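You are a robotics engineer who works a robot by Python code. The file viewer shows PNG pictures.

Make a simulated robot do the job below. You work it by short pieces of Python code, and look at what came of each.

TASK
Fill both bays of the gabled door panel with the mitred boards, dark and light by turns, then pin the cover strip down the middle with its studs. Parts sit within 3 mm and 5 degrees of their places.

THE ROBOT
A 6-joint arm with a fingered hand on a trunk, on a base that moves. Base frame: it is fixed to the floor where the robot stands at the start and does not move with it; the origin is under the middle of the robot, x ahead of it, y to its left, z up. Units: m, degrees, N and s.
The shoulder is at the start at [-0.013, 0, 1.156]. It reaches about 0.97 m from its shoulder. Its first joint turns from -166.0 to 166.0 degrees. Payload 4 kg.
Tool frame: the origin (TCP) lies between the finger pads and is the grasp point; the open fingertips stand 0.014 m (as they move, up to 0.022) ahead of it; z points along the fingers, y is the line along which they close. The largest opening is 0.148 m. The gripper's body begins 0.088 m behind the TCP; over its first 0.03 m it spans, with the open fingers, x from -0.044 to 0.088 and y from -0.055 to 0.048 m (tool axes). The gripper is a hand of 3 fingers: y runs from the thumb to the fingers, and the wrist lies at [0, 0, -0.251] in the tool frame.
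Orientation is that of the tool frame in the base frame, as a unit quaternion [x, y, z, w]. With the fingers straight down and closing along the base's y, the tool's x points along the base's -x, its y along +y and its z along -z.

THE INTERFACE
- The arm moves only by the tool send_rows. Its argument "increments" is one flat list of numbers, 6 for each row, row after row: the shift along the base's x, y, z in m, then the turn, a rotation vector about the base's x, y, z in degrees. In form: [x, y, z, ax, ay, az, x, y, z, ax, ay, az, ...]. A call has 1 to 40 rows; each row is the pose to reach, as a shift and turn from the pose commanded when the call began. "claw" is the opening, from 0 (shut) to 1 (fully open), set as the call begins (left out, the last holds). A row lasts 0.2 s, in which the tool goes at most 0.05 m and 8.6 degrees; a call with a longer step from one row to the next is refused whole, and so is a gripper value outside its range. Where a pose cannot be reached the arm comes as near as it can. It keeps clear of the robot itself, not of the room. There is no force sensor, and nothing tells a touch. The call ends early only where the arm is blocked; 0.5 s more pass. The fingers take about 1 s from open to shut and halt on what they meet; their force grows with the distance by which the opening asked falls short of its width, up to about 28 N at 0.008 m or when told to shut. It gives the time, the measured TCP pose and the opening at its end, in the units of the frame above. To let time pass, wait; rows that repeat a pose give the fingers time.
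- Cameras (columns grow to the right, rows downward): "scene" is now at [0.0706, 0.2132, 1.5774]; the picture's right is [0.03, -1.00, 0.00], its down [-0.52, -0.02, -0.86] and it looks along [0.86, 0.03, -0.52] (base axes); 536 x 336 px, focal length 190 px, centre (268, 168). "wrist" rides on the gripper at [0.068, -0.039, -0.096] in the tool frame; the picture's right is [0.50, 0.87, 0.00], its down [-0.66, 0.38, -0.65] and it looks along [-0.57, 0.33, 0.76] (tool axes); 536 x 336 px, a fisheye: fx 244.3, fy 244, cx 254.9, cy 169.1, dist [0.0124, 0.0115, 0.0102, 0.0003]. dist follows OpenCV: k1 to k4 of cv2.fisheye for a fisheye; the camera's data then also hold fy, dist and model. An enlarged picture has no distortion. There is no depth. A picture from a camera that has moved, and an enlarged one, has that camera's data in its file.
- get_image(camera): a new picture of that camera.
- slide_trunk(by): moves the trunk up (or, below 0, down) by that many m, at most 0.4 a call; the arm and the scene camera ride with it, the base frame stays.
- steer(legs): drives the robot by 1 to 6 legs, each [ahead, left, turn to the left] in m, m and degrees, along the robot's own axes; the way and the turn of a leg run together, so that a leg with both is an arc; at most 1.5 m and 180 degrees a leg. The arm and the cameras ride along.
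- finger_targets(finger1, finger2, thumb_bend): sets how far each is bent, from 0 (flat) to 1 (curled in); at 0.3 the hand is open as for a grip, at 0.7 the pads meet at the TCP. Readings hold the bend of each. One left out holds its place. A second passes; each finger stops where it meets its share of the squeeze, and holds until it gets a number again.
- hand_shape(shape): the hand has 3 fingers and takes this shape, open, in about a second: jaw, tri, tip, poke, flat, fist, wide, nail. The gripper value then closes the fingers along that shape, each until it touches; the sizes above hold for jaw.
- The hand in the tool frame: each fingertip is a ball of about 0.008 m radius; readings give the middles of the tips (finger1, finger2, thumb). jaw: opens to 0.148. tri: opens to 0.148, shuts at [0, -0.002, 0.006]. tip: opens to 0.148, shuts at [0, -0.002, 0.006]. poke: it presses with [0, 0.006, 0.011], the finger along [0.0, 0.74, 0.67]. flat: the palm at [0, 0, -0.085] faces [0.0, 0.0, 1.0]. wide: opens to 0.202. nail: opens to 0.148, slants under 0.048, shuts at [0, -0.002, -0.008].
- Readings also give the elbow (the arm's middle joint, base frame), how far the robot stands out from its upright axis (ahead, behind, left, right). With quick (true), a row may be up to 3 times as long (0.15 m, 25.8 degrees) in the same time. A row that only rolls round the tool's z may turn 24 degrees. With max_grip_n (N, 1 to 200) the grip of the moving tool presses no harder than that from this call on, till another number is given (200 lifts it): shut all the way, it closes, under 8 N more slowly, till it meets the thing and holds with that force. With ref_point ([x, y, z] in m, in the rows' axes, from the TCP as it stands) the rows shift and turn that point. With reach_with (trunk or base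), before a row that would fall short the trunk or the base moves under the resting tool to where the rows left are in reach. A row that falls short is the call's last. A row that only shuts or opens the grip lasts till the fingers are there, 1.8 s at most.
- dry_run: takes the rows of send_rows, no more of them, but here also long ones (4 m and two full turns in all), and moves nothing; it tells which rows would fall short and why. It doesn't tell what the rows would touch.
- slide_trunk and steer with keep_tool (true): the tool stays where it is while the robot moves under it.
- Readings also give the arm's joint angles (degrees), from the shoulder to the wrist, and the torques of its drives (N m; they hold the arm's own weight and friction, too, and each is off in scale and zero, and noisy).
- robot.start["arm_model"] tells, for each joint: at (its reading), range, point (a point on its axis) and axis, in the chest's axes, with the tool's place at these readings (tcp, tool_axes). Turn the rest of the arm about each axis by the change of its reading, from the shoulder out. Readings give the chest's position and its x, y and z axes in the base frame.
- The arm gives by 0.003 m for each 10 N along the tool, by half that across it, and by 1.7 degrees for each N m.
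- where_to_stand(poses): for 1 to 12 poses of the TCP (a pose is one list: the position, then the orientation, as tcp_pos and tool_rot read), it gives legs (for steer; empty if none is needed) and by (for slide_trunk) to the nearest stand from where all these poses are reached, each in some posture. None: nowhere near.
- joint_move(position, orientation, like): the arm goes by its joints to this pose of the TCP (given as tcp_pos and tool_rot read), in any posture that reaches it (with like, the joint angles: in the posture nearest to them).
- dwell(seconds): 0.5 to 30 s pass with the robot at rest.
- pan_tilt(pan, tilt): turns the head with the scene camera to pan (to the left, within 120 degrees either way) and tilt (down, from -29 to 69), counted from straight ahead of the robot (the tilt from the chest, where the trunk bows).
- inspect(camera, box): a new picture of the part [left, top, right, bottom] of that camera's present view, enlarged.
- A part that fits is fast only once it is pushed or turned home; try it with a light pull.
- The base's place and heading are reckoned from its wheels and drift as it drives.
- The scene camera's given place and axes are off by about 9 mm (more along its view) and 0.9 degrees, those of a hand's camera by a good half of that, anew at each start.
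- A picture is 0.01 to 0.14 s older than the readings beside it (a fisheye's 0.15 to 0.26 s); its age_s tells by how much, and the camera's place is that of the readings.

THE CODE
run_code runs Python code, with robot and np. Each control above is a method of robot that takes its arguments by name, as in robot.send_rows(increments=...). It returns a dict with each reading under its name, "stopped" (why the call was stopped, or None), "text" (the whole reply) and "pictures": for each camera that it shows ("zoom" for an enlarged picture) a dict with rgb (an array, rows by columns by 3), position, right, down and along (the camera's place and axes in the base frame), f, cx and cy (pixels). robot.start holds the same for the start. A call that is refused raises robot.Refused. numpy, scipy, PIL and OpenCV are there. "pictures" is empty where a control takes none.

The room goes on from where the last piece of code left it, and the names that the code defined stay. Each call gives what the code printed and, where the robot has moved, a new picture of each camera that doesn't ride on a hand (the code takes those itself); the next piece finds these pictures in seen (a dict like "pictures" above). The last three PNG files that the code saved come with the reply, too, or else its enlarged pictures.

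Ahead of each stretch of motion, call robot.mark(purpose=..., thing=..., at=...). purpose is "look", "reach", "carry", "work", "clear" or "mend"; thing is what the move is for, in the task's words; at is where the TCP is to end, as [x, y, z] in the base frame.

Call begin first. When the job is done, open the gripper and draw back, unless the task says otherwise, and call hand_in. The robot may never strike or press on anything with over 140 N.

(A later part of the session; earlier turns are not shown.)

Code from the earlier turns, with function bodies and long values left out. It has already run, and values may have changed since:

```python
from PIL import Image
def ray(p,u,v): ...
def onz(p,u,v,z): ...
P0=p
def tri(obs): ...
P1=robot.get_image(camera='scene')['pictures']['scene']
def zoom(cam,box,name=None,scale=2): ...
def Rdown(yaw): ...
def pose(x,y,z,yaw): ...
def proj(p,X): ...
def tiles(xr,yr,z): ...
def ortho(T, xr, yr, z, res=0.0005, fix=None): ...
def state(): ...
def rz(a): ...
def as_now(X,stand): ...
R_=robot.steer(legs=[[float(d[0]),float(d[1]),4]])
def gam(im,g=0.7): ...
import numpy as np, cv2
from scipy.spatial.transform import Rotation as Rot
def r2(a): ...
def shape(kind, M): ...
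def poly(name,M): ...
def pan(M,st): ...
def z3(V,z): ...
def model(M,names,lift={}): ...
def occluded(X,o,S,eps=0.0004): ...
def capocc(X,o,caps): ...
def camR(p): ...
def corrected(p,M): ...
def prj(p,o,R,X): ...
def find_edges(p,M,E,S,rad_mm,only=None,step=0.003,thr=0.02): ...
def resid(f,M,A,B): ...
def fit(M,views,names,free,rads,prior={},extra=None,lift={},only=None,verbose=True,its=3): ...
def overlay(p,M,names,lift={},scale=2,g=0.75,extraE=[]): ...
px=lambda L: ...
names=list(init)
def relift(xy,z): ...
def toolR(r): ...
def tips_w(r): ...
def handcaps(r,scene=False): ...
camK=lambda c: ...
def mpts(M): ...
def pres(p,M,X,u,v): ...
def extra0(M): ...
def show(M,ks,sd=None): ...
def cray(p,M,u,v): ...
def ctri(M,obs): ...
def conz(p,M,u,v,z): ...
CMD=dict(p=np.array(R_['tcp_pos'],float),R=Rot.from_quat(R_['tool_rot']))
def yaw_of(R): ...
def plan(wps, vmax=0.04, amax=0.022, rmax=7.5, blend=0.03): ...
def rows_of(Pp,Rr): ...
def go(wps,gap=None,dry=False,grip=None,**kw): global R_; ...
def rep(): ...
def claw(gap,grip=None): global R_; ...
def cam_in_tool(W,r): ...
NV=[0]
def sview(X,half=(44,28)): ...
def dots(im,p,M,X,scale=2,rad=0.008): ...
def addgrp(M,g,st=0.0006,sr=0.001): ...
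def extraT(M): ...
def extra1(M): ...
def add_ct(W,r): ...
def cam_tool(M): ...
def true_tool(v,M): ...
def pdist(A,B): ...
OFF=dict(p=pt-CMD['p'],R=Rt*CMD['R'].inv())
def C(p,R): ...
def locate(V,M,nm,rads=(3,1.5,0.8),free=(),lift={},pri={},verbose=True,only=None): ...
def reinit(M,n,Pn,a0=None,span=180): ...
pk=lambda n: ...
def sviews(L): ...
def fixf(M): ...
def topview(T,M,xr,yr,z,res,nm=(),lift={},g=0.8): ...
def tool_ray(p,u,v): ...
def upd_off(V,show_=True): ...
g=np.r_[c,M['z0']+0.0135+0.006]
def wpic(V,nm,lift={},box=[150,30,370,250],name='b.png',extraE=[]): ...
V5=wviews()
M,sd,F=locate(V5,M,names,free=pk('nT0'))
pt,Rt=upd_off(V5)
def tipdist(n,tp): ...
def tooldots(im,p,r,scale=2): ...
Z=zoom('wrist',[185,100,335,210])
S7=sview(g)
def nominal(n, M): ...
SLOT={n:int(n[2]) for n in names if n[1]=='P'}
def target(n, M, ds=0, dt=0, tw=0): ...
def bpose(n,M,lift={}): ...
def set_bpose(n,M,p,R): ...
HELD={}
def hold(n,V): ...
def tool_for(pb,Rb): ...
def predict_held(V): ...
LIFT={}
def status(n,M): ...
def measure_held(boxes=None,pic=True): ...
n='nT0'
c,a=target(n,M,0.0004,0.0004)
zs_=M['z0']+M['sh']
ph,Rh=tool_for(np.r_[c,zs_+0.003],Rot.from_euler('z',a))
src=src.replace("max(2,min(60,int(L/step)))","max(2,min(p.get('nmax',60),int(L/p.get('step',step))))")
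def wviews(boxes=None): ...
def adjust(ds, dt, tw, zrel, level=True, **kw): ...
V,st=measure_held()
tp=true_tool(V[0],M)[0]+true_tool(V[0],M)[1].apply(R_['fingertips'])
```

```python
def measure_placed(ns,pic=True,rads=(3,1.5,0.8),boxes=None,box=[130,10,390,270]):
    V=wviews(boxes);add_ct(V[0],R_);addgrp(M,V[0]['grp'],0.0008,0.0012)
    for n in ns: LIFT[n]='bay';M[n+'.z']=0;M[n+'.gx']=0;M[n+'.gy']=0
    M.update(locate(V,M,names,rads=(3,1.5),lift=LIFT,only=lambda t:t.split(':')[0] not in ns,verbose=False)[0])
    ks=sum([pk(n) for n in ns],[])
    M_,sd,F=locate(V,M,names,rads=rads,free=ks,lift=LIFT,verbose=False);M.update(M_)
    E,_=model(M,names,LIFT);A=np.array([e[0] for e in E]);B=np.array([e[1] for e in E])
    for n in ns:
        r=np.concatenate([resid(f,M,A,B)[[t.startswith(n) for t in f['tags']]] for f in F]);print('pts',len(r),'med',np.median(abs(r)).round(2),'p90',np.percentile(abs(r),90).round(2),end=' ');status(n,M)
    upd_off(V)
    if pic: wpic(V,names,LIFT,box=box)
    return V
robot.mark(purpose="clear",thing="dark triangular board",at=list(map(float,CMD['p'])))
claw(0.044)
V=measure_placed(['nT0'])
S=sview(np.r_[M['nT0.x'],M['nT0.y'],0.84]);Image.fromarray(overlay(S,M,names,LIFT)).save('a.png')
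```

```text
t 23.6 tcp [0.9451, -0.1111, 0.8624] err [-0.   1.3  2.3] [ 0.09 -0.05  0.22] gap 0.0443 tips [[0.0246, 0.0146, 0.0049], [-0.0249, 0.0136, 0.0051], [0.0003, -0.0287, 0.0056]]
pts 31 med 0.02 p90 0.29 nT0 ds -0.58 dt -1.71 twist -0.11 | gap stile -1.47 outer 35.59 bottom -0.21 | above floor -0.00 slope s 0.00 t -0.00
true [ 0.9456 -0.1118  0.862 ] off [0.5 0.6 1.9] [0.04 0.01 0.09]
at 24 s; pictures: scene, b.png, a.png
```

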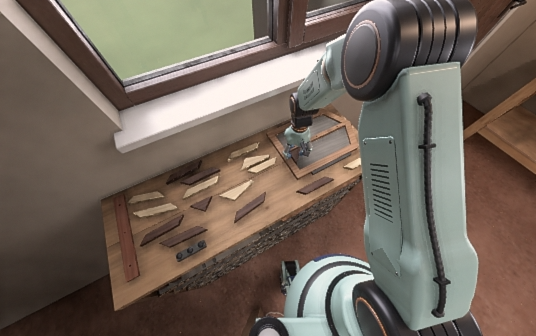

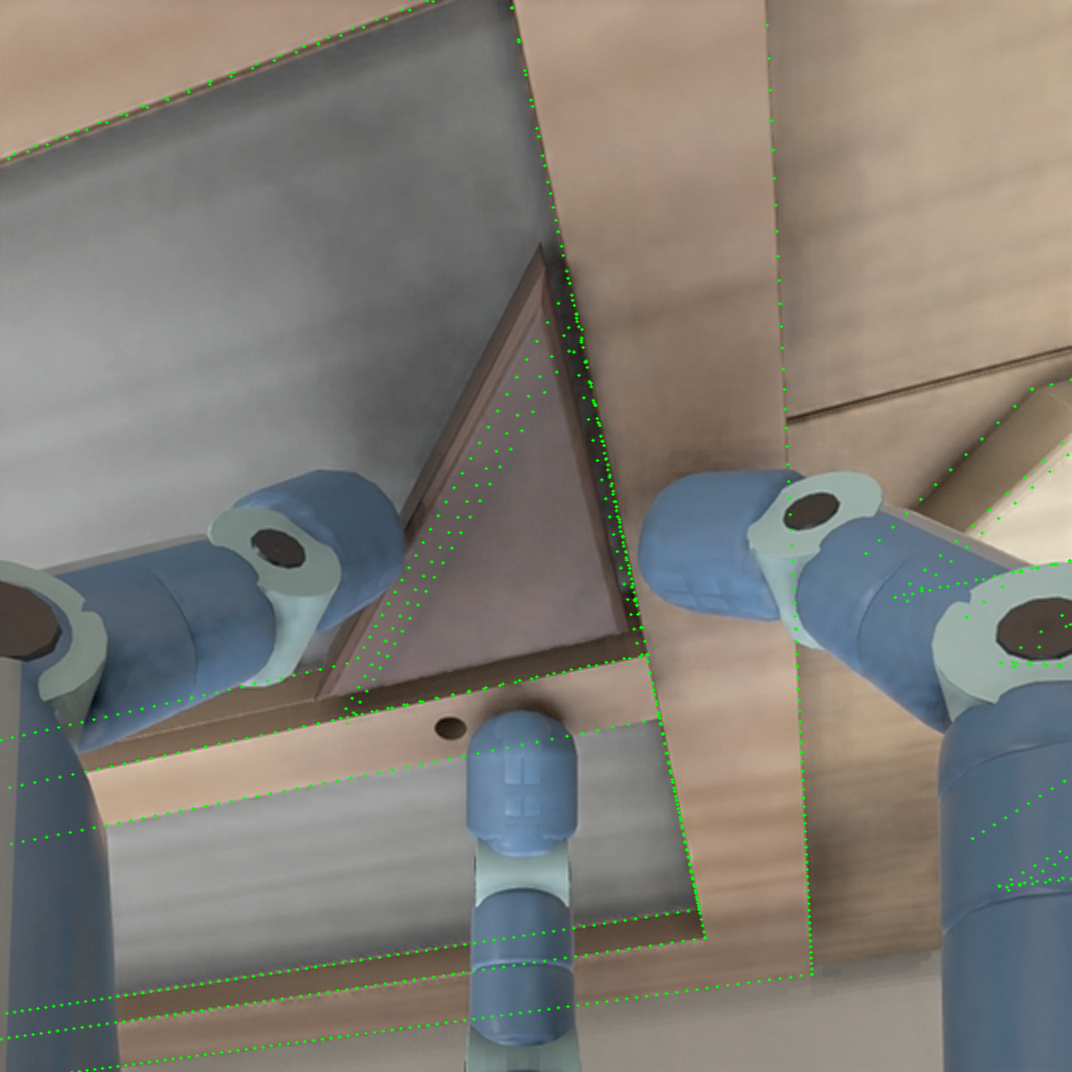

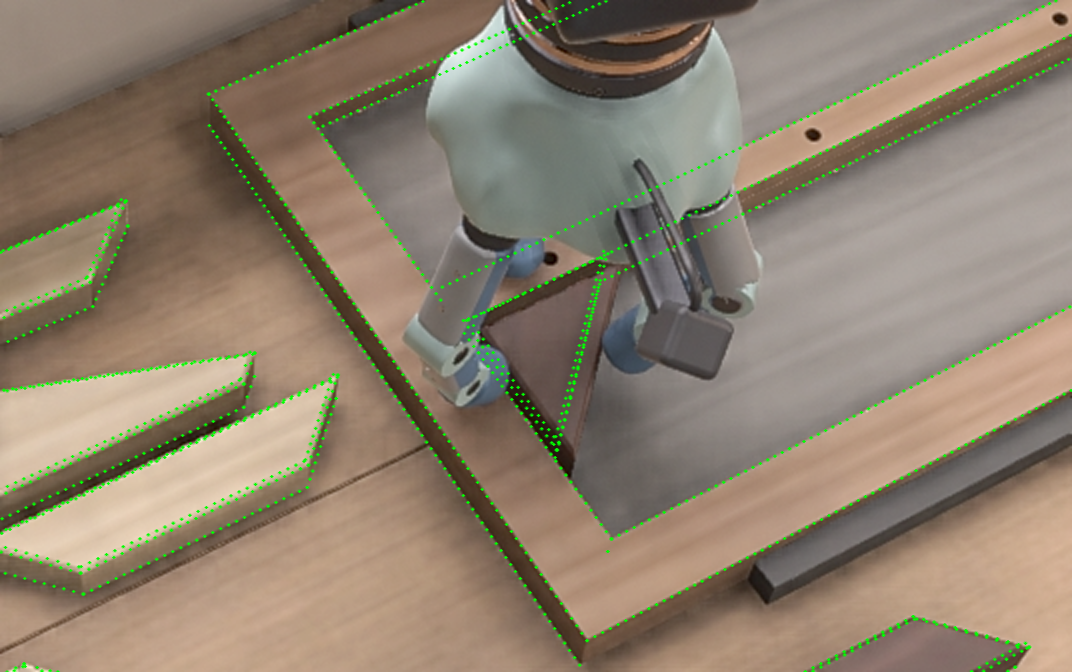

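```python
def search(n,V,rng=0.009,arng=7,inbay=True,stepm=0.0006,verbose=True):
    pb,Rb=bpose(n,M,LIFT);P0_=poly(n,M)-pb[:2];z=pb[2]+M['tb'];pts=[];nr=[]
    for i in range(len(P0_)):
        A,B=P0_[i],P0_[(i+1)%len(P0_)];L=np.linalg.norm(B-A)
        for u in np.linspace(0.08,0.92,max(2,int(L/0.005))):pts.append(A+(B-A)*u);nr.append([(B-A)[1]/L,-(B-A)[0]/L])
    pts=np.array(pts);nr=np.array(nr);res=0.00025;h=np.abs(P0_).max()+rng+0.02
    xs=np.arange(-h,h,res);gx,gy=np.meshgrid(xs,xs,indexing='ij');X=np.c_[gx.ravel()+pb[0],gy.ravel()+pb[1],np.full(gx.size,z)]
    img=np.zeros(gx.shape+(3,),np.float32);Wt=np.zeros(gx.shape,np.float32)
    for p in V:
        o,R=corrected(p,M);uv=prj(p,o,R,X).astype(np.float32);u=uv[:,0].reshape(gx.shape);v=uv[:,1].reshape(gx.shape);hh,ww=p['rgb'].shape[:2]
        wt=np.clip(np.minimum(np.minimum(u,ww-1-u),np.minimum(v,hh-1-v)),0,30)
        img+=cv2.remap(np.log(p['rgb'].astype(np.float32)+20),u-.5,v-.5,cv2.INTER_LINEAR)*wt[...,None];Wt+=wt
    img/=np.maximum(Wt,1e-6)[...,None];ok=(Wt>0)&~(img[...,2]>img[...,0]+0.08);ok=cv2.erode(ok.astype(np.uint8),np.ones((9,9)))>0
    img=cv2.GaussianBlur(img,(0,0),1.5);Gx=np.gradient(img,axis=0)*ok[...,None];Gy=np.gradient(img,axis=1)*ok[...,None]
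    d=np.arange(-rng,rng+1e-9,stepm);DX,DY=np.meshgrid(d,d,indexing='ij');best=[]
    for a in np.radians(np.arange(-arng,arng+.01,0.5)):
        Pp=pts@r2(a).T;Nn=nr@r2(a).T
        I=np.rint((Pp[None,:,0]+DX.ravel()[:,None]+h)/res).astype(int);J=np.rint((Pp[None,:,1]+DY.ravel()[:,None]+h)/res).astype(int)
        G=np.linalg.norm(Gx[I,J]*Nn[None,:,0,None]+Gy[I,J]*Nn[None,:,1,None],axis=2);sc=np.tanh(G/0.06).mean(1)
        if inbay:
            sg=1 if n[0]=='f' else -1;Q=((P0_@r2(a).T+pb[:2]-[M['px'],M['py']])[None]+np.c_[DX.ravel(),DY.ravel()][:,None])@r2(M['pa']);t=Q[...,1]*sg-M['a']
            sc=np.where((t.min(1)>-0.0007)&(t.max(1)<M['W']+0.0007)&(Q[...,0].min(1)>-0.0007),sc,0)
        k=sc.argmax();best.append((sc[k],a,DX.ravel()[k],DY.ravel()[k]))
    s,a,dx,dy=max(best);M[n+'.x']+=dx;M[n+'.y']+=dy;M[n+'.a']+=a
    if verbose:print('search',n,'score',round(float(s),2),np.round([dx*1e3,dy*1e3,np.degrees(a)],1))
def measure_placed(ns,pic=True,rads=(1.2,0.7),boxes=None,box=[130,10,390,270],srch=None,**kw):
    V=wviews(boxes);add_ct(V[0],R_);addgrp(M,V[0]['grp'],0.0008,0.0012)
    for n in ns: LIFT[n]='bay';M[n+'.z']=0;M[n+'.gx']=0;M[n+'.gy']=0
    M.update(locate(V,M,names,rads=(3,1.5),lift=LIFT,only=lambda t:t.split(':')[0] not in ns,verbose=False)[0])
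    for n in (ns[:1] if srch is None else srch): search(n,V,**kw)
    ks=sum([pk(n) for n in ns],[]);pri={k:(M[k],0.02 if k[-1]=='a' else 0.0015) for k in ks}
    M_,sd,F=locate(V,M,names,rads=rads,free=ks,lift=LIFT,verbose=False,pri=pri);M.update(M_)
    E,_=model(M,names,LIFT);A=np.array([e[0] for e in E]);B=np.array([e[1] for e in E])
    for n in ns:
        r=np.concatenate([resid(f,M,A,B)[np.array([t.startswith(n) for t in f['tags']])] for f in F]);print('pts',len(r),'med',np.median(abs(r)).round(2),end=' ');status(n,M)
    upd_off(V)
    if pic: wpic(V,names,LIFT,box=box)
    return V
V=measure_placed(['nT0'],rng=0.012)
```

```text
search nT0 score 0.89 [-6.  -0.   0.5]
pts 124 med 0.04 nT0 ds -0.64 dt 4.35 twist -0.52 | gap stile 4.29 outer 29.40 bottom -0.40 | above floor -0.00 slope s 0.00 t -0.00
true [ 0.9455 -0.1117  0.8619] off [0.4 0.7 1.8] [0.05 0.   0.1 ]
at 24 s; pictures: b.png
```

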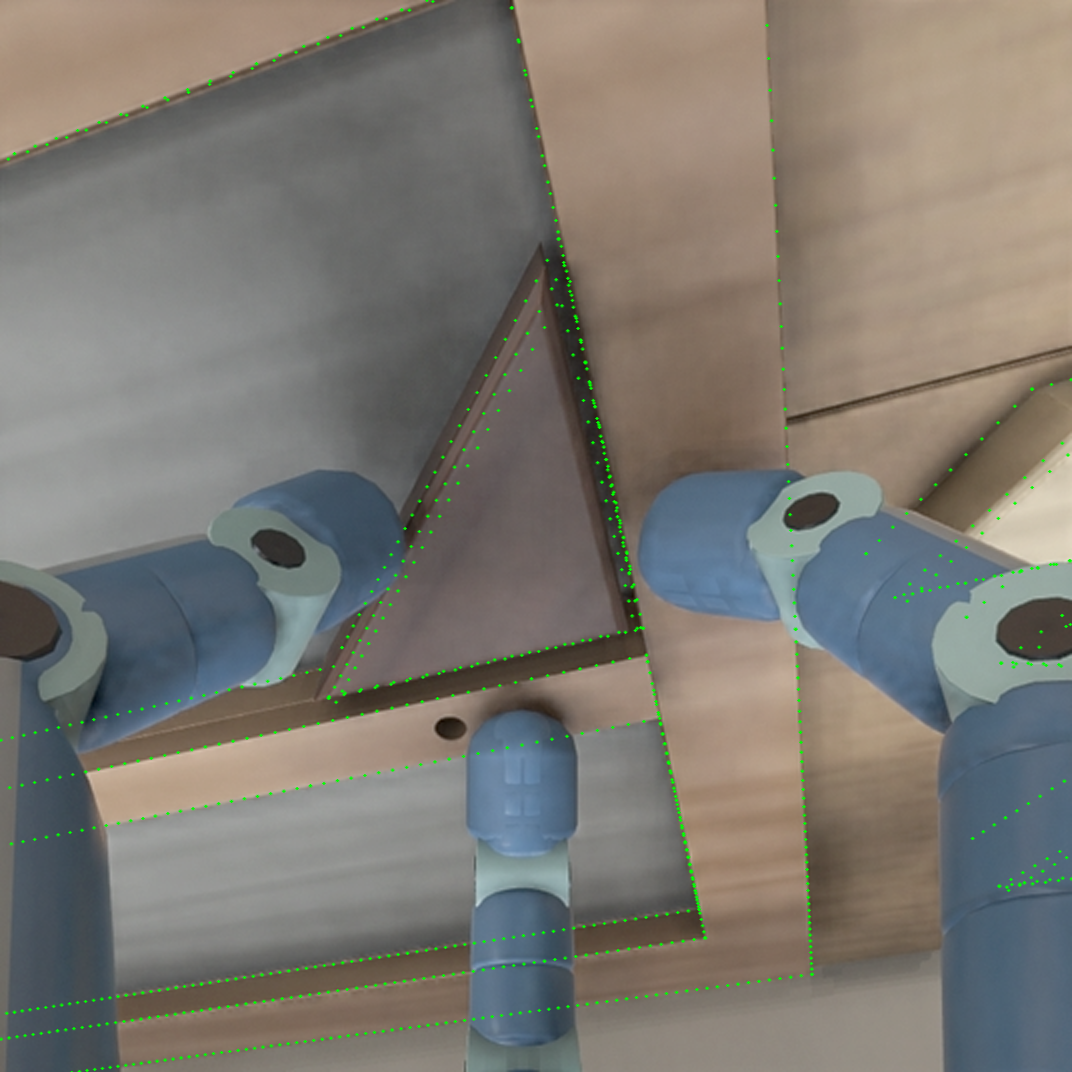

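```python
n='nT0';M['nT0.y']-=0.0019
Vp=poly(n,M);print([(i,np.round(np.degrees(np.arctan2(*(Vp[(i+1)%3]-Vp[i])[::-1]))-90)) for i in range(3)])
ib=[i for i in range(3) if abs((Vp[(i+1)%3]-Vp[i])[0])>0.055 and abs((Vp[(i+1)%3]-Vp[i])[1])<0.01][0]
M_,sd,F=locate(V,M,names,rads=(0.8,0.5),free=pk(n),lift=LIFT,only=lambda t:not(t.startswith(n) and t.endswith(str(ib))));M.update(M_);status(n,M)
Z=wpic(V,names,LIFT,box=[190,50,310,200])
```

```text
[(0, np.float64(-133.0)), (1, np.float64(2.0)), (2, np.float64(-268.0))]
w10 n 1240 med 0.086
{'w10.t0': (-0.28, 0.09), 'w10.t1': (0.23, 0.11), 'w10.t2': (-0.7, 0.14), 'w10.r0': (0.06, 0.02), 'w10.r1': (0.08, 0.04), 'w10.r2': (-0.02, 0.02), 'nT0.x': (942.19, 0.14), 'nT0.y': (-114.5, 0.34), 'nT0.a': (-88.39, 0.35)}
nT0 ds 2.13 dt 4.31 twist -0.61 | gap stile 4.17 outer 29.42 bottom 2.35 | above floor -0.00 slope s 0.00 t -0.00
at 24 s; pictures: b.png
```

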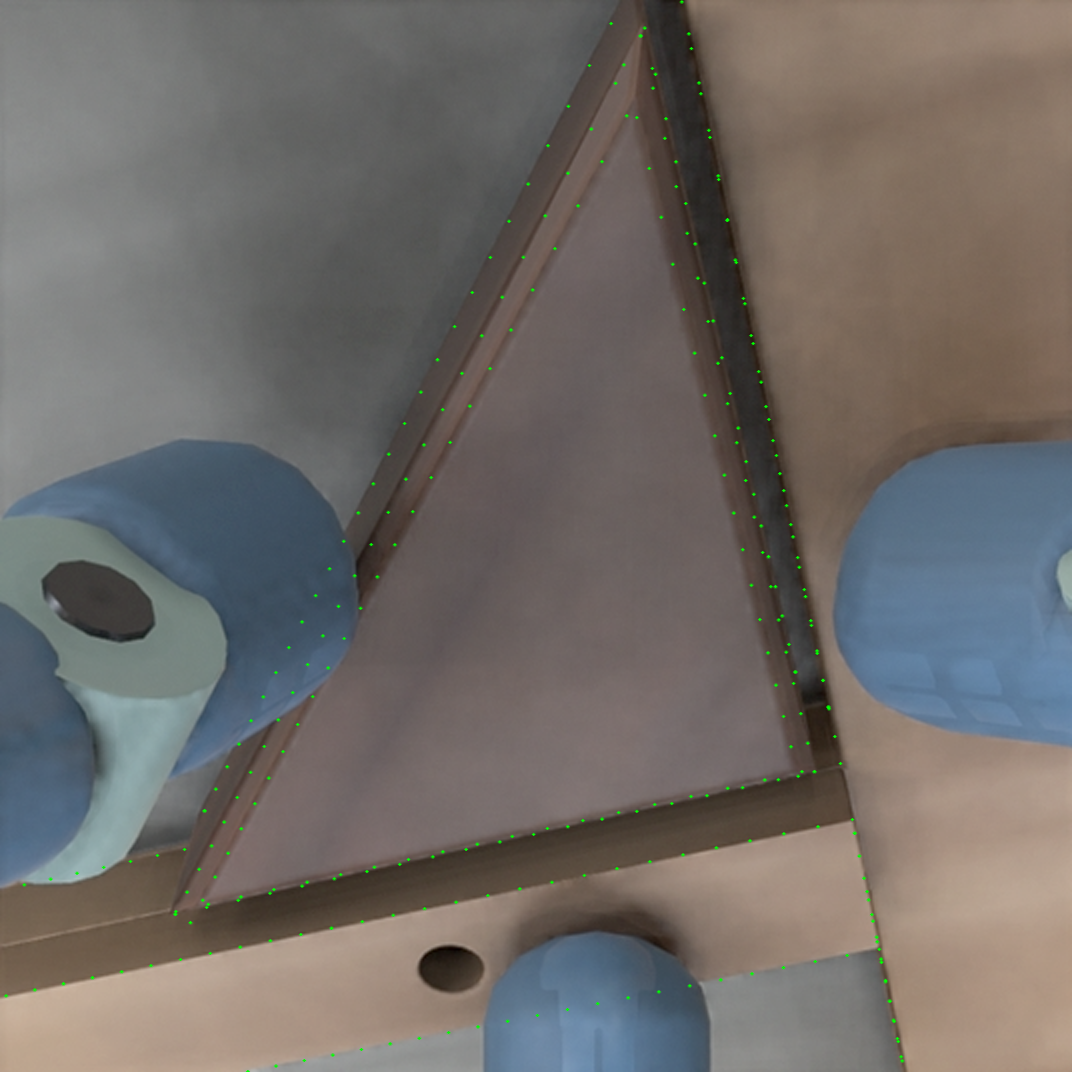

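```python
ES=r2(M['pa'])@[1,0];ET=r2(M['pa'])@[0,1]
def st2w(n,ds,dt): return np.r_[ES*ds+ET*dt*(1 if n[0]=='f' else -1),0]
pt,Rt=true_tool(V[0],M);ztop=M['z0']+M['sh']
c=poly('nT0',M).mean(0)*0.5+0.5*np.array([M['nT0.x'],M['nT0.y']])
pp=np.r_[c,ztop+0.008+0.0065]
robot.mark(purpose="work",thing="dark triangular board, slid into its corner",at=list(map(float,pp+st2w('n',-0.003,-0.005))))
go([C(pt+[0,0,0.004],Rt),C(np.r_[c,pt[2]+0.005],Rt),C(np.r_[c,pt[2]+0.004],Rt)],gap=0.008,grip=10,vmax=0.003,amax=0.003,blend=0.002)
print(R_['joint torques'])
V=wviews();M.update(locate(V,M,names,lift=LIFT,verbose=False,only=lambda t:not t.startswith('nT0'))[0]);pt,Rt=upd_off(V)
tp=pt+Rt.apply(R_['fingertips']);print('ball bottoms over top',((tp[:,2]-0.008-ztop)*1e3).round(1))
dz=(tp[:,2]-0.008-ztop).mean()
go([(CMD['p']-[0,0,dz],CMD['R'])],vmax=0.003,amax=0.003);print(R_['joint torques'])
V=wviews();M.update(locate(V,M,names,lift=LIFT,verbose=False,only=lambda t:not t.startswith('nT0'))[0]);pt,Rt=upd_off(V)
tp=pt+Rt.apply(R_['fingertips']);print('ball bottoms over top',((tp[:,2]-0.008-ztop)*1e3).round(1))
Z=wpic(V,names,LIFT,box=[180,60,330,220])
```

```text
t 25.1 tcp [0.9404, -0.1152, 0.8649] err [-0.2  1.3  0.8] [0.03 0.1  0.22] gap 0.0079 tips [[0.01, 0.0053, 0.0051], [-0.0091, 0.0068, 0.0066], [-0.0003, -0.0114, 0.0053]]
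[-0.89, -18.91, -1.59, -4.8, -0.17, 0.2, 0.19]
true [ 0.9404 -0.1152  0.8646] off [-0.2  1.3  0.5] [0.06 0.1  0.11]
ball bottoms over top [4.1 2.6 3.8]
t 26.0 tcp [0.9402, -0.1146, 0.8631] err [-0.4  1.9  2.5] [0.03 0.1  0.22] gap 0.0079 tips [[0.0095, 0.006, 0.0059], [-0.0097, 0.0061, 0.0056], [0.0002, -0.0116, 0.0061]]
[-0.34, -17.7, -1.39, -4.32, -0.17, 0.15, 0.17]
true [ 0.9403 -0.1154  0.8628] off [-0.3  1.1  2.2] [0.01 0.11 0.1 ]
ball bottoms over top [1.5 1.7 1.2]
at 26 s; pictures: scene, b.png
```

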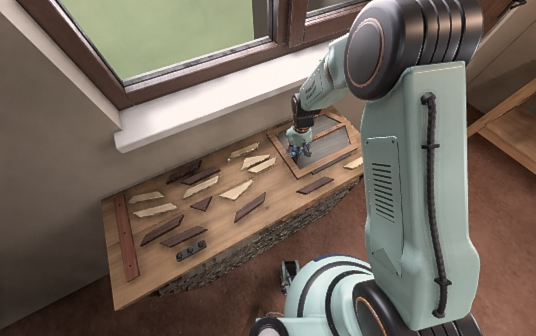

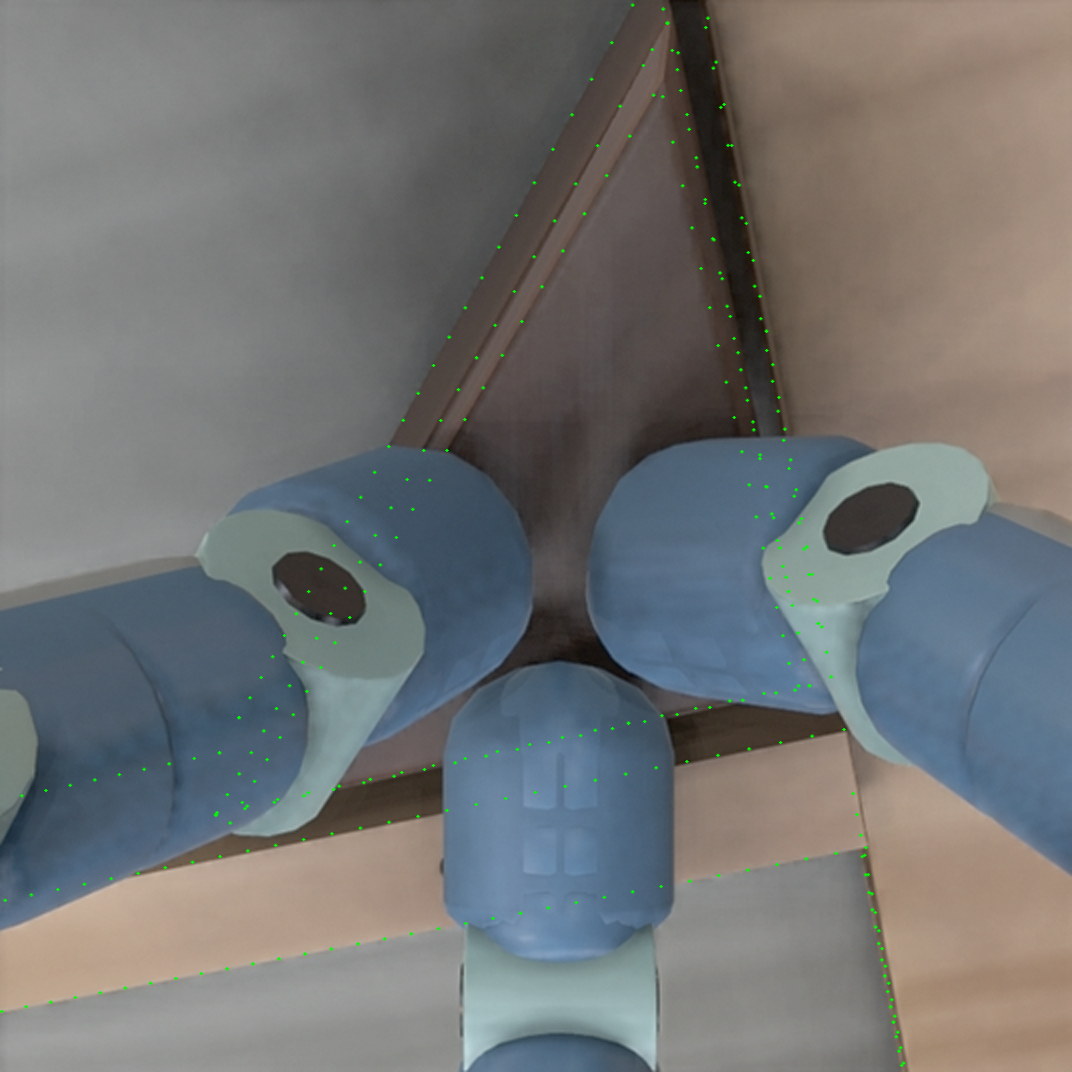

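```python
p0=CMD['p']-[0,0,0.0012]
go([(p0,CMD['R']),(p0+st2w('n',-0.003,-0.0052),CMD['R'])],vmax=0.002,amax=0.002,blend=0.0002);print(R_['joint torques'])
M['nT0.x'],M['nT0.y']=target('nT0',M)[0];M['nT0.a']=M['pa']
V=wviews();M.update(locate(V,M,names,lift=LIFT,verbose=False,only=lambda t:not t.startswith('nT0'))[0]);pt,Rt=upd_off(V)
tp=pt+Rt.apply(R_['fingertips']);print('ball bottoms over top',((tp[:,2]-0.008-ztop)*1e3).round(1))
Z=wpic(V,names,LIFT,box=[180,60,330,220])
```

```text
t 27.5 tcp [0.9461, -0.1128, 0.8631] err [0.3 0.6 3.7] [-0.08  0.14  0.22] gap 0.0079 tips [[0.0095, 0.006, 0.0059], [-0.0097, 0.0061, 0.0056], [0.0002, -0.0116, 0.0061]]
[-1.33, -15.05, -1.12, -3.85, 0.06, -0.16, 0.16]
true [ 0.9449 -0.113   0.8629] off [-0.8  0.4  3.5] [-0.08  0.13  0.11]
ball bottoms over top [1.5 1.8 1.3]
at 27 s; pictures: scene, b.png
```

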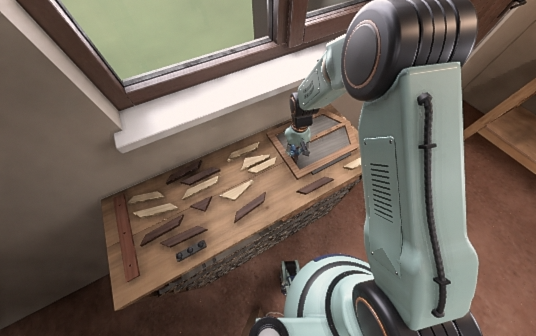

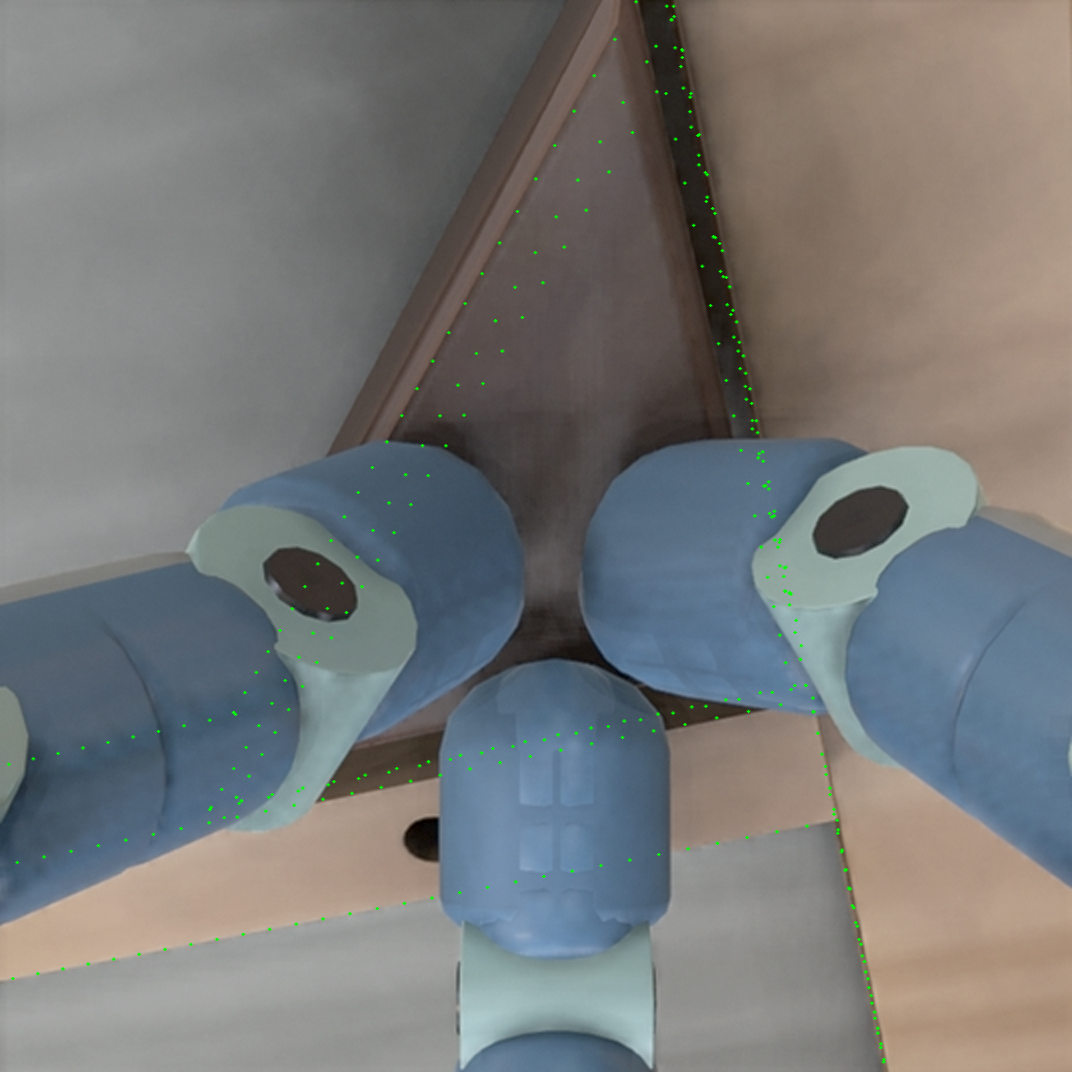

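```python
n='nT0';c,a=target(n,M,0.0016,0.0034);M['nT0.x'],M['nT0.y']=c;M['nT0.a']=a
M_,sd,F=locate(V,M,names,rads=(1.0,0.6),free=pk(n),lift=LIFT,verbose=False,only=lambda t:not(t.startswith(n) and t.endswith(str(ib))));M.update(M_);ds,dt,tw=status(n,M)
def leaned(psi,deg):
    # deg>0: thumb lower than the fingers
    R0=Rdown(psi);R1=R0*Rot.from_euler('x',-deg,degrees=True)
    return R1
print(leaned(-44,15).apply([[0,-0.035,0.006],[0.03,0.0175,0.006]]))
nf=(st2w('n',1,1))/2**.5;al=(st2w('n',-1,1))/2**.5
Vp=poly(n,M);cen=Vp.mean(0);push=st2w('n',-ds-0.0004,-dt-0.0003);L=np.linalg.norm(push);u=push/L
dh=(Vp@nf[:2]).max()-cen@nf[:2];contact=np.r_[cen,0]-u*dh/(-u@nf)
Rp=leaned(-44,15);tipT=np.array([0,-0.035,0.0055])
def tcp_for_tip(X,R,tip): return np.array(X)-R.apply(tip)
b0=contact+nf*0.007+[0,0,ztop-0.0005]
A_=tcp_for_tip(b0+nf*0.005+[0,0,0.013],Rp,tipT);B_=tcp_for_tip(b0+nf*0.004,Rp,tipT);C_=tcp_for_tip(b0,Rp,tipT);D_=tcp_for_tip(b0+push+u*0.0008,Rp,tipT)
OFF['p']=np.array([0,0.001,0.0015])
robot.mark(purpose="work",thing="dark triangular board, pushed into its corner",at=list(map(float,D_)))
go([C(pt+[0,0,0.012],Rt),C(A_+[0,0,0.003],Rp)],gap=0.054,vmax=0.01,amax=0.006,blend=0.004)
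go([C(B_,Rp),C(C_,Rp),C(D_,Rp)],vmax=0.004,amax=0.003,blend=0.002);print(R_['joint torques'])
M['nT0.x'],M['nT0.y']=target('nT0',M)[0];M['nT0.a']=M['pa']
V=wviews();M.update(locate(V,M,names,lift=LIFT,verbose=False,only=lambda t:not t.startswith('nT0'))[0]);pt,Rt=upd_off(V)
tp=pt+Rt.apply(R_['fingertips']);print('ball centres over top',((tp[:,2]-ztop)*1e3).round(1),tipdist(n,tp))
Z=wpic(V,names,LIFT,box=[180,50,330,210])
```

```text
nT0 ds 1.09 dt 2.93 twist -0.51 | gap stile 2.87 outer 30.82 bottom 1.33 | above floor -0.00 slope s 0.00 t -0.00
[[-0.02240585 -0.02320194 -0.01485422]
 [-0.00875915  0.03411633 -0.00126622]]
t 29.0 tcp [0.9422, -0.1077, 0.8767] err [1.  1.4 0.9] [-0.14  0.29 -0.06] gap 0.0539 tips [[0.0297, 0.0181, 0.0068], [-0.0295, 0.0184, 0.0061], [-0.0003, -0.0346, 0.0066]]
t 31.0 tcp [0.9482, -0.1025, 0.8614] err [-0.4  1.1  1.6] [-0.09  0.39 -0.04] gap 0.0541 tips [[0.0297, 0.0181, 0.0068], [-0.0295, 0.0184, 0.0061], [0.0, -0.0359, 0.0069]]
[-0.54, -18.49, -0.96, -4.81, -0.04, 0.19, 0.17]
true [ 0.9475 -0.1028  0.8608] off [-1.1  0.8  0.9] [-0.1   0.37 -0.02]
ball centres over top [11.4 12.  -2.6] [26.3 17.9  7.5]
at 31 s; pictures: scene, b.png
```

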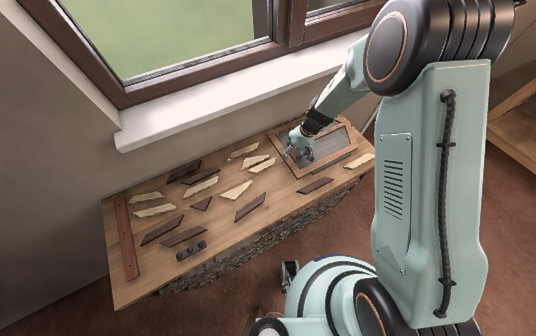

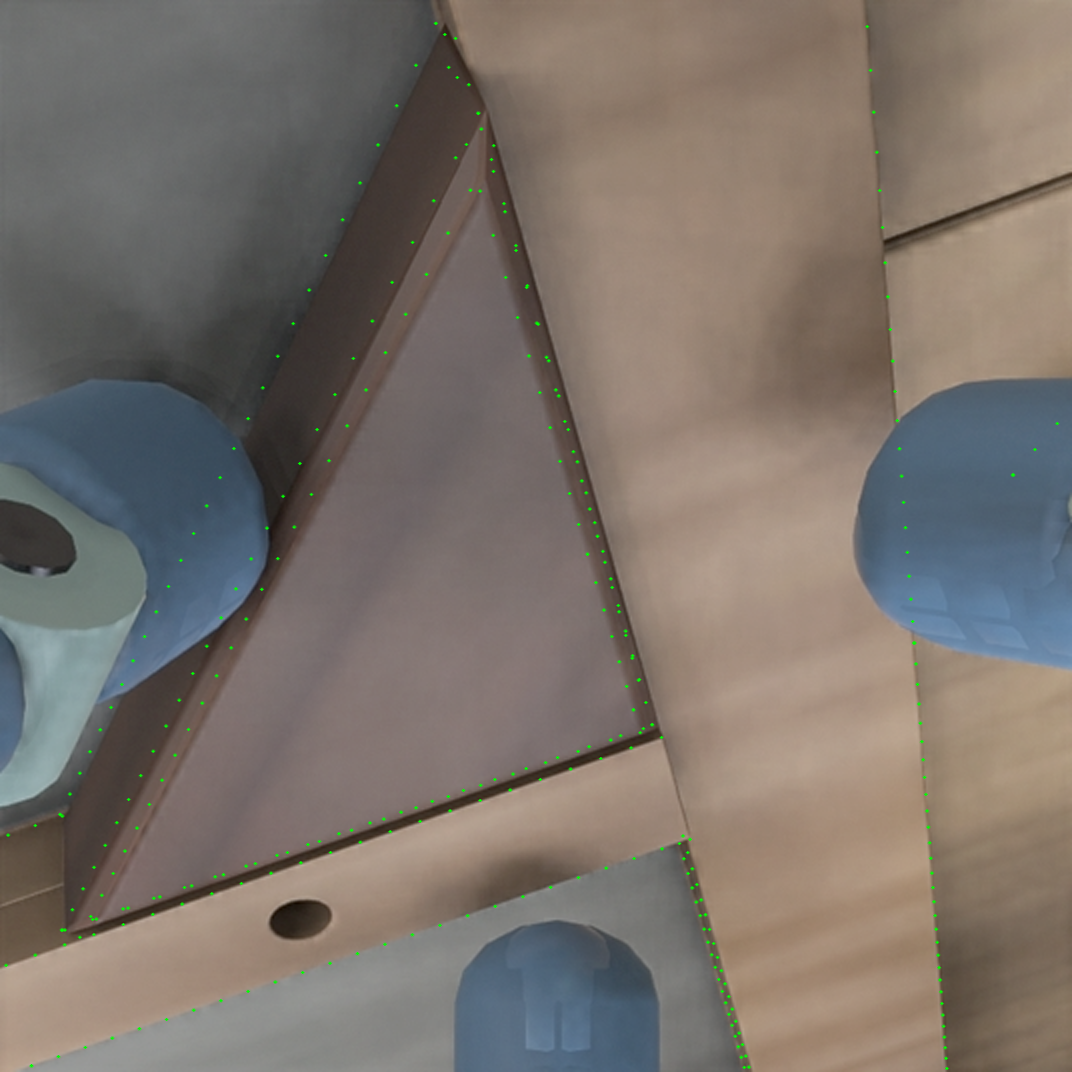

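```python
n='nT0';c,a=target(n,M,-0.0004,-0.0003);M['nT0.x'],M['nT0.y']=c;M['nT0.a']=a
P1['cam']='scene';P1['grp']='s1';P0['cam']='scene';P0['grp']='s1'
print([conz(P1,M,u/3,v/3,0).round(3) for u,v in[(733,688),(762,686)]])
for u,v in[(168,0),(200,0),(103,0),(232,230),(190,230)]:
    o,d=cray(P0,M,u,v);print(o[:2].round(3),np.degrees(np.arctan2(d[1],d[0])).round(1))
def reach(p,R):
    mid=np.array([0.9,0.1,0.93]);inc=list(mid-CMD['p'])+list(np.degrees((R*CMD['R'].inv()).as_rotvec()))+list(np.array(p)-CMD['p'])+list(np.degrees((R*CMD['R'].inv()).as_rotvec()))
    return robot.dry_run(increments=[float(x) for x in inc])['text'].split('\n')[0][:330]
print(reach([1.045,0.484,0.84],Rdown(-104)))
print(reach([1.035,0.46,0.84],Rdown(-104)))
print(reach([0.9455,0.577,0.835],Rdown(0)))
print(reach([0.92,0.57,0.835],Rdown(0)))
print(reach([1.035,-0.36,0.865],Rdown(-135)))
q=robot.where_to_stand(poses=[pose(1.045,0.484,0.84,-104)]);print(q['text'])
q=robot.where_to_stand(poses=[pose(0.9455,0.577,0.835,0)]);print(q['text'])
```

```text
[array([0.353, 0.396, 0.   ]), array([0.356, 0.321, 0.   ])]
[0.085 0.217] 22.3
[0.085 0.217] 15.7
[0.085 0.217] 33.9
[0.085 0.217] 16.9
[0.085 0.217] 32.5
would fall short: row 2 (row 2: the arm is stretched; short by 0.032 m and 0.0 degrees; no clear posture reaches the last pose from here; it does with the base 0.071 m ahead and 0.071 to the left; it does with the tool turned by [29.0, -7.0, 0.0] degrees about the base axes; with reach_with the robot looks for a place from which
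would fall short: row 2 (row 2: the arm is stretched; short by 0.004 m and 0.0 degrees; no clear posture reaches the last pose from here; it does with the base 0.071 m ahead and 0.071 to the left; it does with the tool turned by [8.0, -13.0, 0.0] degrees about the base axes; with reach_with the robot looks for a place from which
would fall short: row 2 (row 2: the arm is stretched; short by 0.021 m and 0.0 degrees; no clear posture reaches the last pose from here; it does with the base 0.071 m ahead and 0.071 to the left; it does with the tool turned by [30.0, 0.0, 0.0] degrees about the base axes; with reach_with the robot looks for a place from which 
every row is in reach
every row is in reach
legs: [[-0.075, 0.975, 0.0]]
by: 0.0
legs: [[-0.075, 0.975, 0.0]]
by: 0.0
at 31 s; pictures: scene
```

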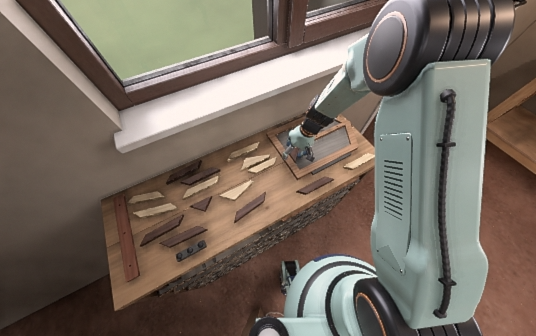

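```python
TIPD=np.array([[0.866,0.5,0],[-0.866,0.5,0],[0,-1,0]])
def tips_at(r): return TIPD*r+[0,0,0.0058]
def gap_of(r): return 2*r-0.0155
def edges2(n):
    V=poly(n,M);e=np.roll(V,-1,0)-V;L=np.linalg.norm(e,axis=1);N=np.c_[e[:,1],-e[:,0]]/L[:,None];return V,N,L
def grasp(n,fdir,along=0.,lean=0.,zc=0.0135,rho=0.007):
    # two fingers on the long side whose outward normal is nearest to fdir (degrees); lean>0: thumb lower
    V,N,L=edges2(n);f=np.array([np.cos(np.radians(fdir)),np.sin(np.radians(fdir))]);i=np.argmax(N@f-(L<0.07)*9);nf=N[i]
    psi=np.degrees(np.arctan2(nf[1],nf[0]))-90;ax=np.array([nf[1],-nf[0]])
    x,y=V.T;x1,y1=np.roll(V,-1,0).T;cr=x*y1-x1*y;cen=np.array([((x+x1)*cr).sum(),((y+y1)*cr).sum()])/(3*cr.sum())
    b=cen+ax*along;b=b+nf*((V[i]-b)@nf+rho)   # middle between the finger tips
    ds=np.linspace(0.01,0.08,701);dist=(((b[None]-ds[:,None]*nf)@N.T)-(N*V).sum(1)).max(1);d=ds[np.argmin(abs(dist-rho)+(ds<0.022)*9)]
    r=d/1.5/np.cos(np.radians(lean));R=leaned(psi,lean);T=R.apply(tips_at(r))
    p=np.r_[b-T[:2,:2].mean(0),M['z0']+zc-(T[:2,2].mean()+T[2,2])/2]
    return p,R,r,psi
def clearance(p,R,r,skip=()):
    T=p+R.apply(tips_at(r));out=[]
    for m in names:
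        if m in skip or m in LIFT: continue
        V=poly(m,M);d=[pdist(V,np.array([t[:2],t[:2]+1e-6,t[:2]+[1e-6,0]])) for t in T]
        if min(d)<0.022: out.append((m,np.round(np.array(d)*1e3,1).tolist()))
    return out,((T[:,2]-M['z0'])*1e3).round(1)
def sill(p,R):
    # least distance of the hand axis from the sill's front, at the sill's height
    z=R.apply([0,0,-1]);o=[]
    for h in(1.052,1.079):
        X=p+z*(h-p[2])/z[2];dx=1.0815-0.0165*X[1]-X[0];o.append(round(float(dx if X[1]<0.424 else np.hypot(max(dx,0),X[1]-0.424)),3))
    return o
def measure_pick(n,pic=True,srch=True):
    V=wviews();add_ct(V[0],R_)
    M.update(locate(V,M,names,lift=LIFT,verbose=False)[0])
    old=np.array([M[k] for k in pk(n)])
    M_,sd,F=locate(V,M,names,rads=(2.5,1.2,0.7),free=pk(n),lift=LIFT,verbose=False,pri={k:(M[k],0.03 if k[-1]=='a' else 0.002) for k in pk(n)});M.update(M_)
    E,_=model(M,names,LIFT);A=np.array([e[0] for e in E]);B=np.array([e[1] for e in E]);r=np.concatenate([resid(f,M,A,B)[np.array([t.startswith(n) for t in f['tags']])] for f in F])
    print(n,'pts',len(r),'med',np.median(abs(r)).round(2),'moved',((np.array([M[k] for k in pk(n)])-old)*[1e3,1e3,57.3]).round(2))
    pt,Rt=upd_off(V);tp=pt+Rt.apply(R_['fingertips']);print('tip heights',((tp[:,2]-M['z0'])*1e3).round(1),'to side',tipdist(n,tp))
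    if pic:wpic(V,names,LIFT,box=[130,10,390,270])
    return V,len(r),tipdist(n,tp)
OFF0=dict(p=np.array([0.0002,0.0007,0.0013]),R=Rot.identity())
n='nQ0';gp,gR,r,psi=grasp(n,0,along=0.0,lean=-5.5,zc=0.014);print(gp,r,psi,clearance(gp,gR,r+0.008),sill(gp,gR))
robot.mark(purpose="reach",thing="light gable board for the near bay",at=list(map(float,gp)))
OFF.update(OFF0)
go([C(pt+nf*0.003+[0,0,0.002],Rt),C(pt+nf*0.004+[0,0,0.04],Rt),C(gp+[0,0,0.05],gR),C(gp,gR)],gap=gap_of(r+0.008),vmax=0.035,amax=0.012,blend=0.025)
V,k,td=measure_pick(n)
```

```text
[0.91149908 0.16577227 0.8393126 ] 0.032951703104557 -89.08924441651793 ([('nQ0', [11.0, 11.0, 14.5])], array([11.2, 11.2, 17.1])) [0.147, 0.144]
t 34.3 tcp [0.9112, 0.1677, 0.839] err [-0.1  2.6  1. ] [-0.03  0.1   0.23] gap 0.0662 tips [[0.0345, 0.0209, 0.0057], [-0.0349, 0.0202, 0.0064], [-0.0001, -0.0406, 0.0065]]
nQ0 pts 265 med 0.08 moved [-0.04 -0.34  0.01]
true [0.9126 0.1667 0.8385] off [1.3 1.6 0.5] [0.24 0.11 0.26]
tip heights [10.6  9.7 15.6] to side [12.4 12.  12.8]
at 34 s; pictures: scene, b.png
```

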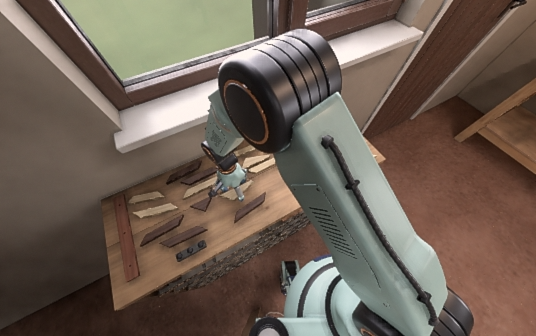

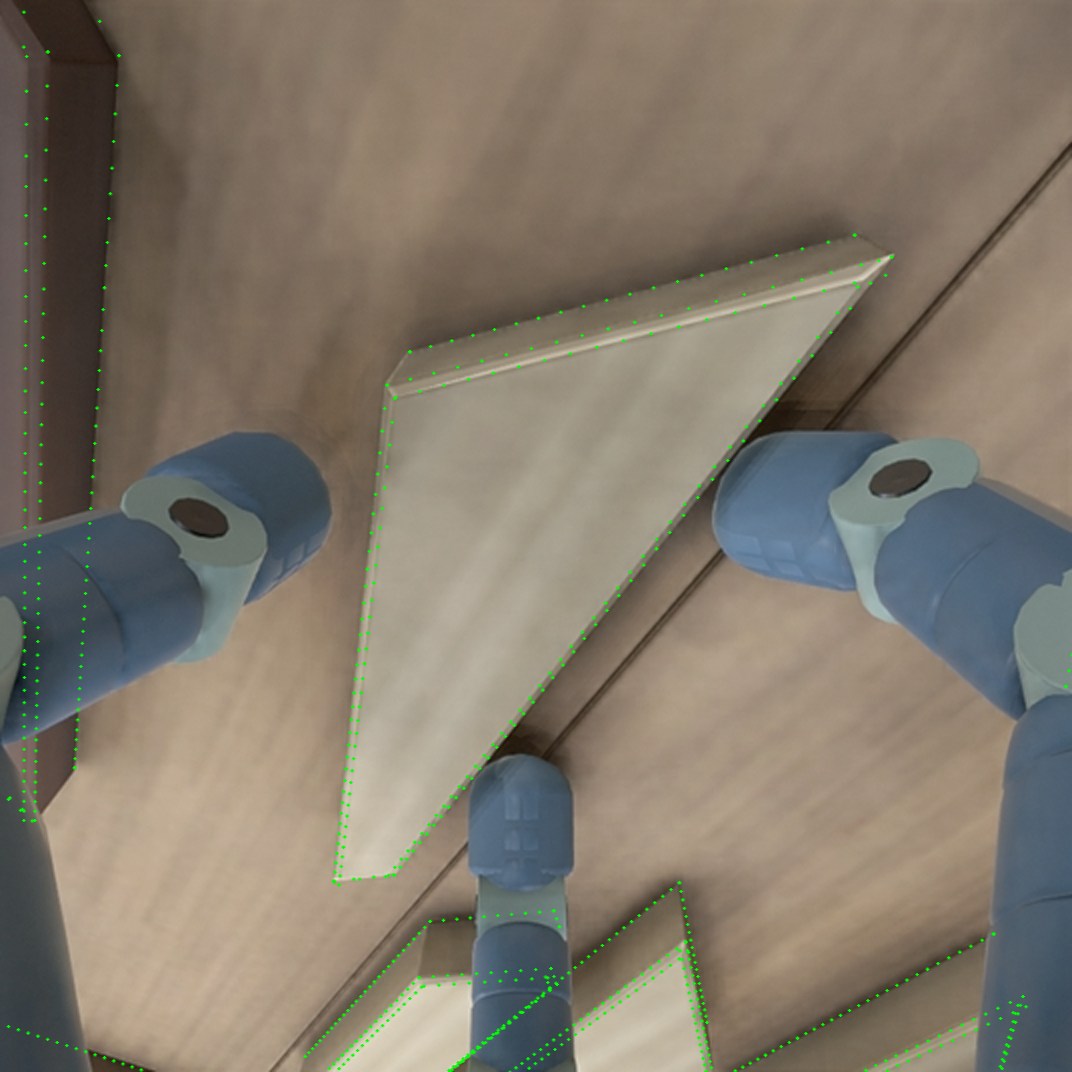

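```python
claw(0,grip=4)
V,k,td=measure_pick(n,pic=False)
assert k>80 and td.max()<9.5
hold(n,V);pt,Rt=true_tool(V[0],M)
def carry(ds,dt,tw,zrel,flip=False,via=None,up=0.05):
    n=HELD['n'];pt,Rt=true_tool(V[0],M);c,a=target(n,M,ds,dt,tw)
    if flip:a+=np.pi
    ph,Rh=tool_for(np.r_[c,M['z0']+M['fl']+zrel],Rot.from_euler('z',a));print('to',ph.round(4),round(yaw_of(Rh),1),'sill',sill(ph,Rh))
    OFF.update(OFF0);w=[C(pt+[0,0,up],Rt)]+(via or [])+[C(ph+[0,0.006,0.022],Rh),C(ph,Rh)]
    robot.mark(purpose="carry",thing=LABEL(n),at=list(map(float,ph-[0,0,0.01])))
    go(w,vmax=0.035,amax=0.012,blend=0.022)
def LABEL(n):
    col='dark' if n[1]=='T' or (n[1]=='P' and int(n[2])%2) else 'light'
    return '%s mitred %s for the %s bay'%(col,dict(T='triangle',Z='trapezoid board',P='board',Q='gable board')[n[1]],'far' if n[0]=='f' else 'near')
carry(-0.005,0,3,0.020)
V,st=measure_held()
```

```text
t 35.6 tcp [0.9112, 0.1677, 0.8392] err [-0.1  2.6  1.2] [-0.03  0.1   0.23] gap 0.0475 tips [[0.0242, 0.0149, 0.006], [-0.0281, 0.0157, 0.0056], [0.0005, -0.0347, 0.0066]]
nQ0 pts 178 med 0.03 moved [-0.38 -0.35  0.43]
true [0.9126 0.1667 0.8391] off [1.3 1.6 1.1] [0.25 0.06 0.24]
tip heights [11.5 11.6 15.6] to side [6.9 7.6 6.7]
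in hand [17.  -8.1 19.8] [  4.12   3.73 -44.68]
to [ 0.9152 -0.3497  0.869 ] -47.2 sill [0.158, 0.156]
t 40.0 tcp [0.9162, -0.3492, 0.8683] err [1.2 1.2 0.6] [ 0.04 -0.07 -0.05] gap 0.046 tips [[0.0209, 0.0147, 0.0056], [-0.0234, 0.0155, 0.0048], [0.0001, -0.0339, 0.0061]]
pts 178 877 sd [np.float64(0.24), np.float64(0.2), np.float64(0.13), np.float64(0.37), np.float64(0.47), np.float64(0.54)]
true [ 0.9148 -0.3497  0.8692] off [-0.2  0.7  1.5] [ 0.11  0.06 -0.07]
in hand [17.3 -8.4 19.8] [  3.81   3.89 -44.77]
nQ0 ds -5.15 dt 0.80 twist 3.16 | gap stile 3.85 outer -1.21 gable [-1.14  6.33] | above floor 20.17 slope s -0.28 t 0.35
at 40 s; pictures: scene, b.png
```

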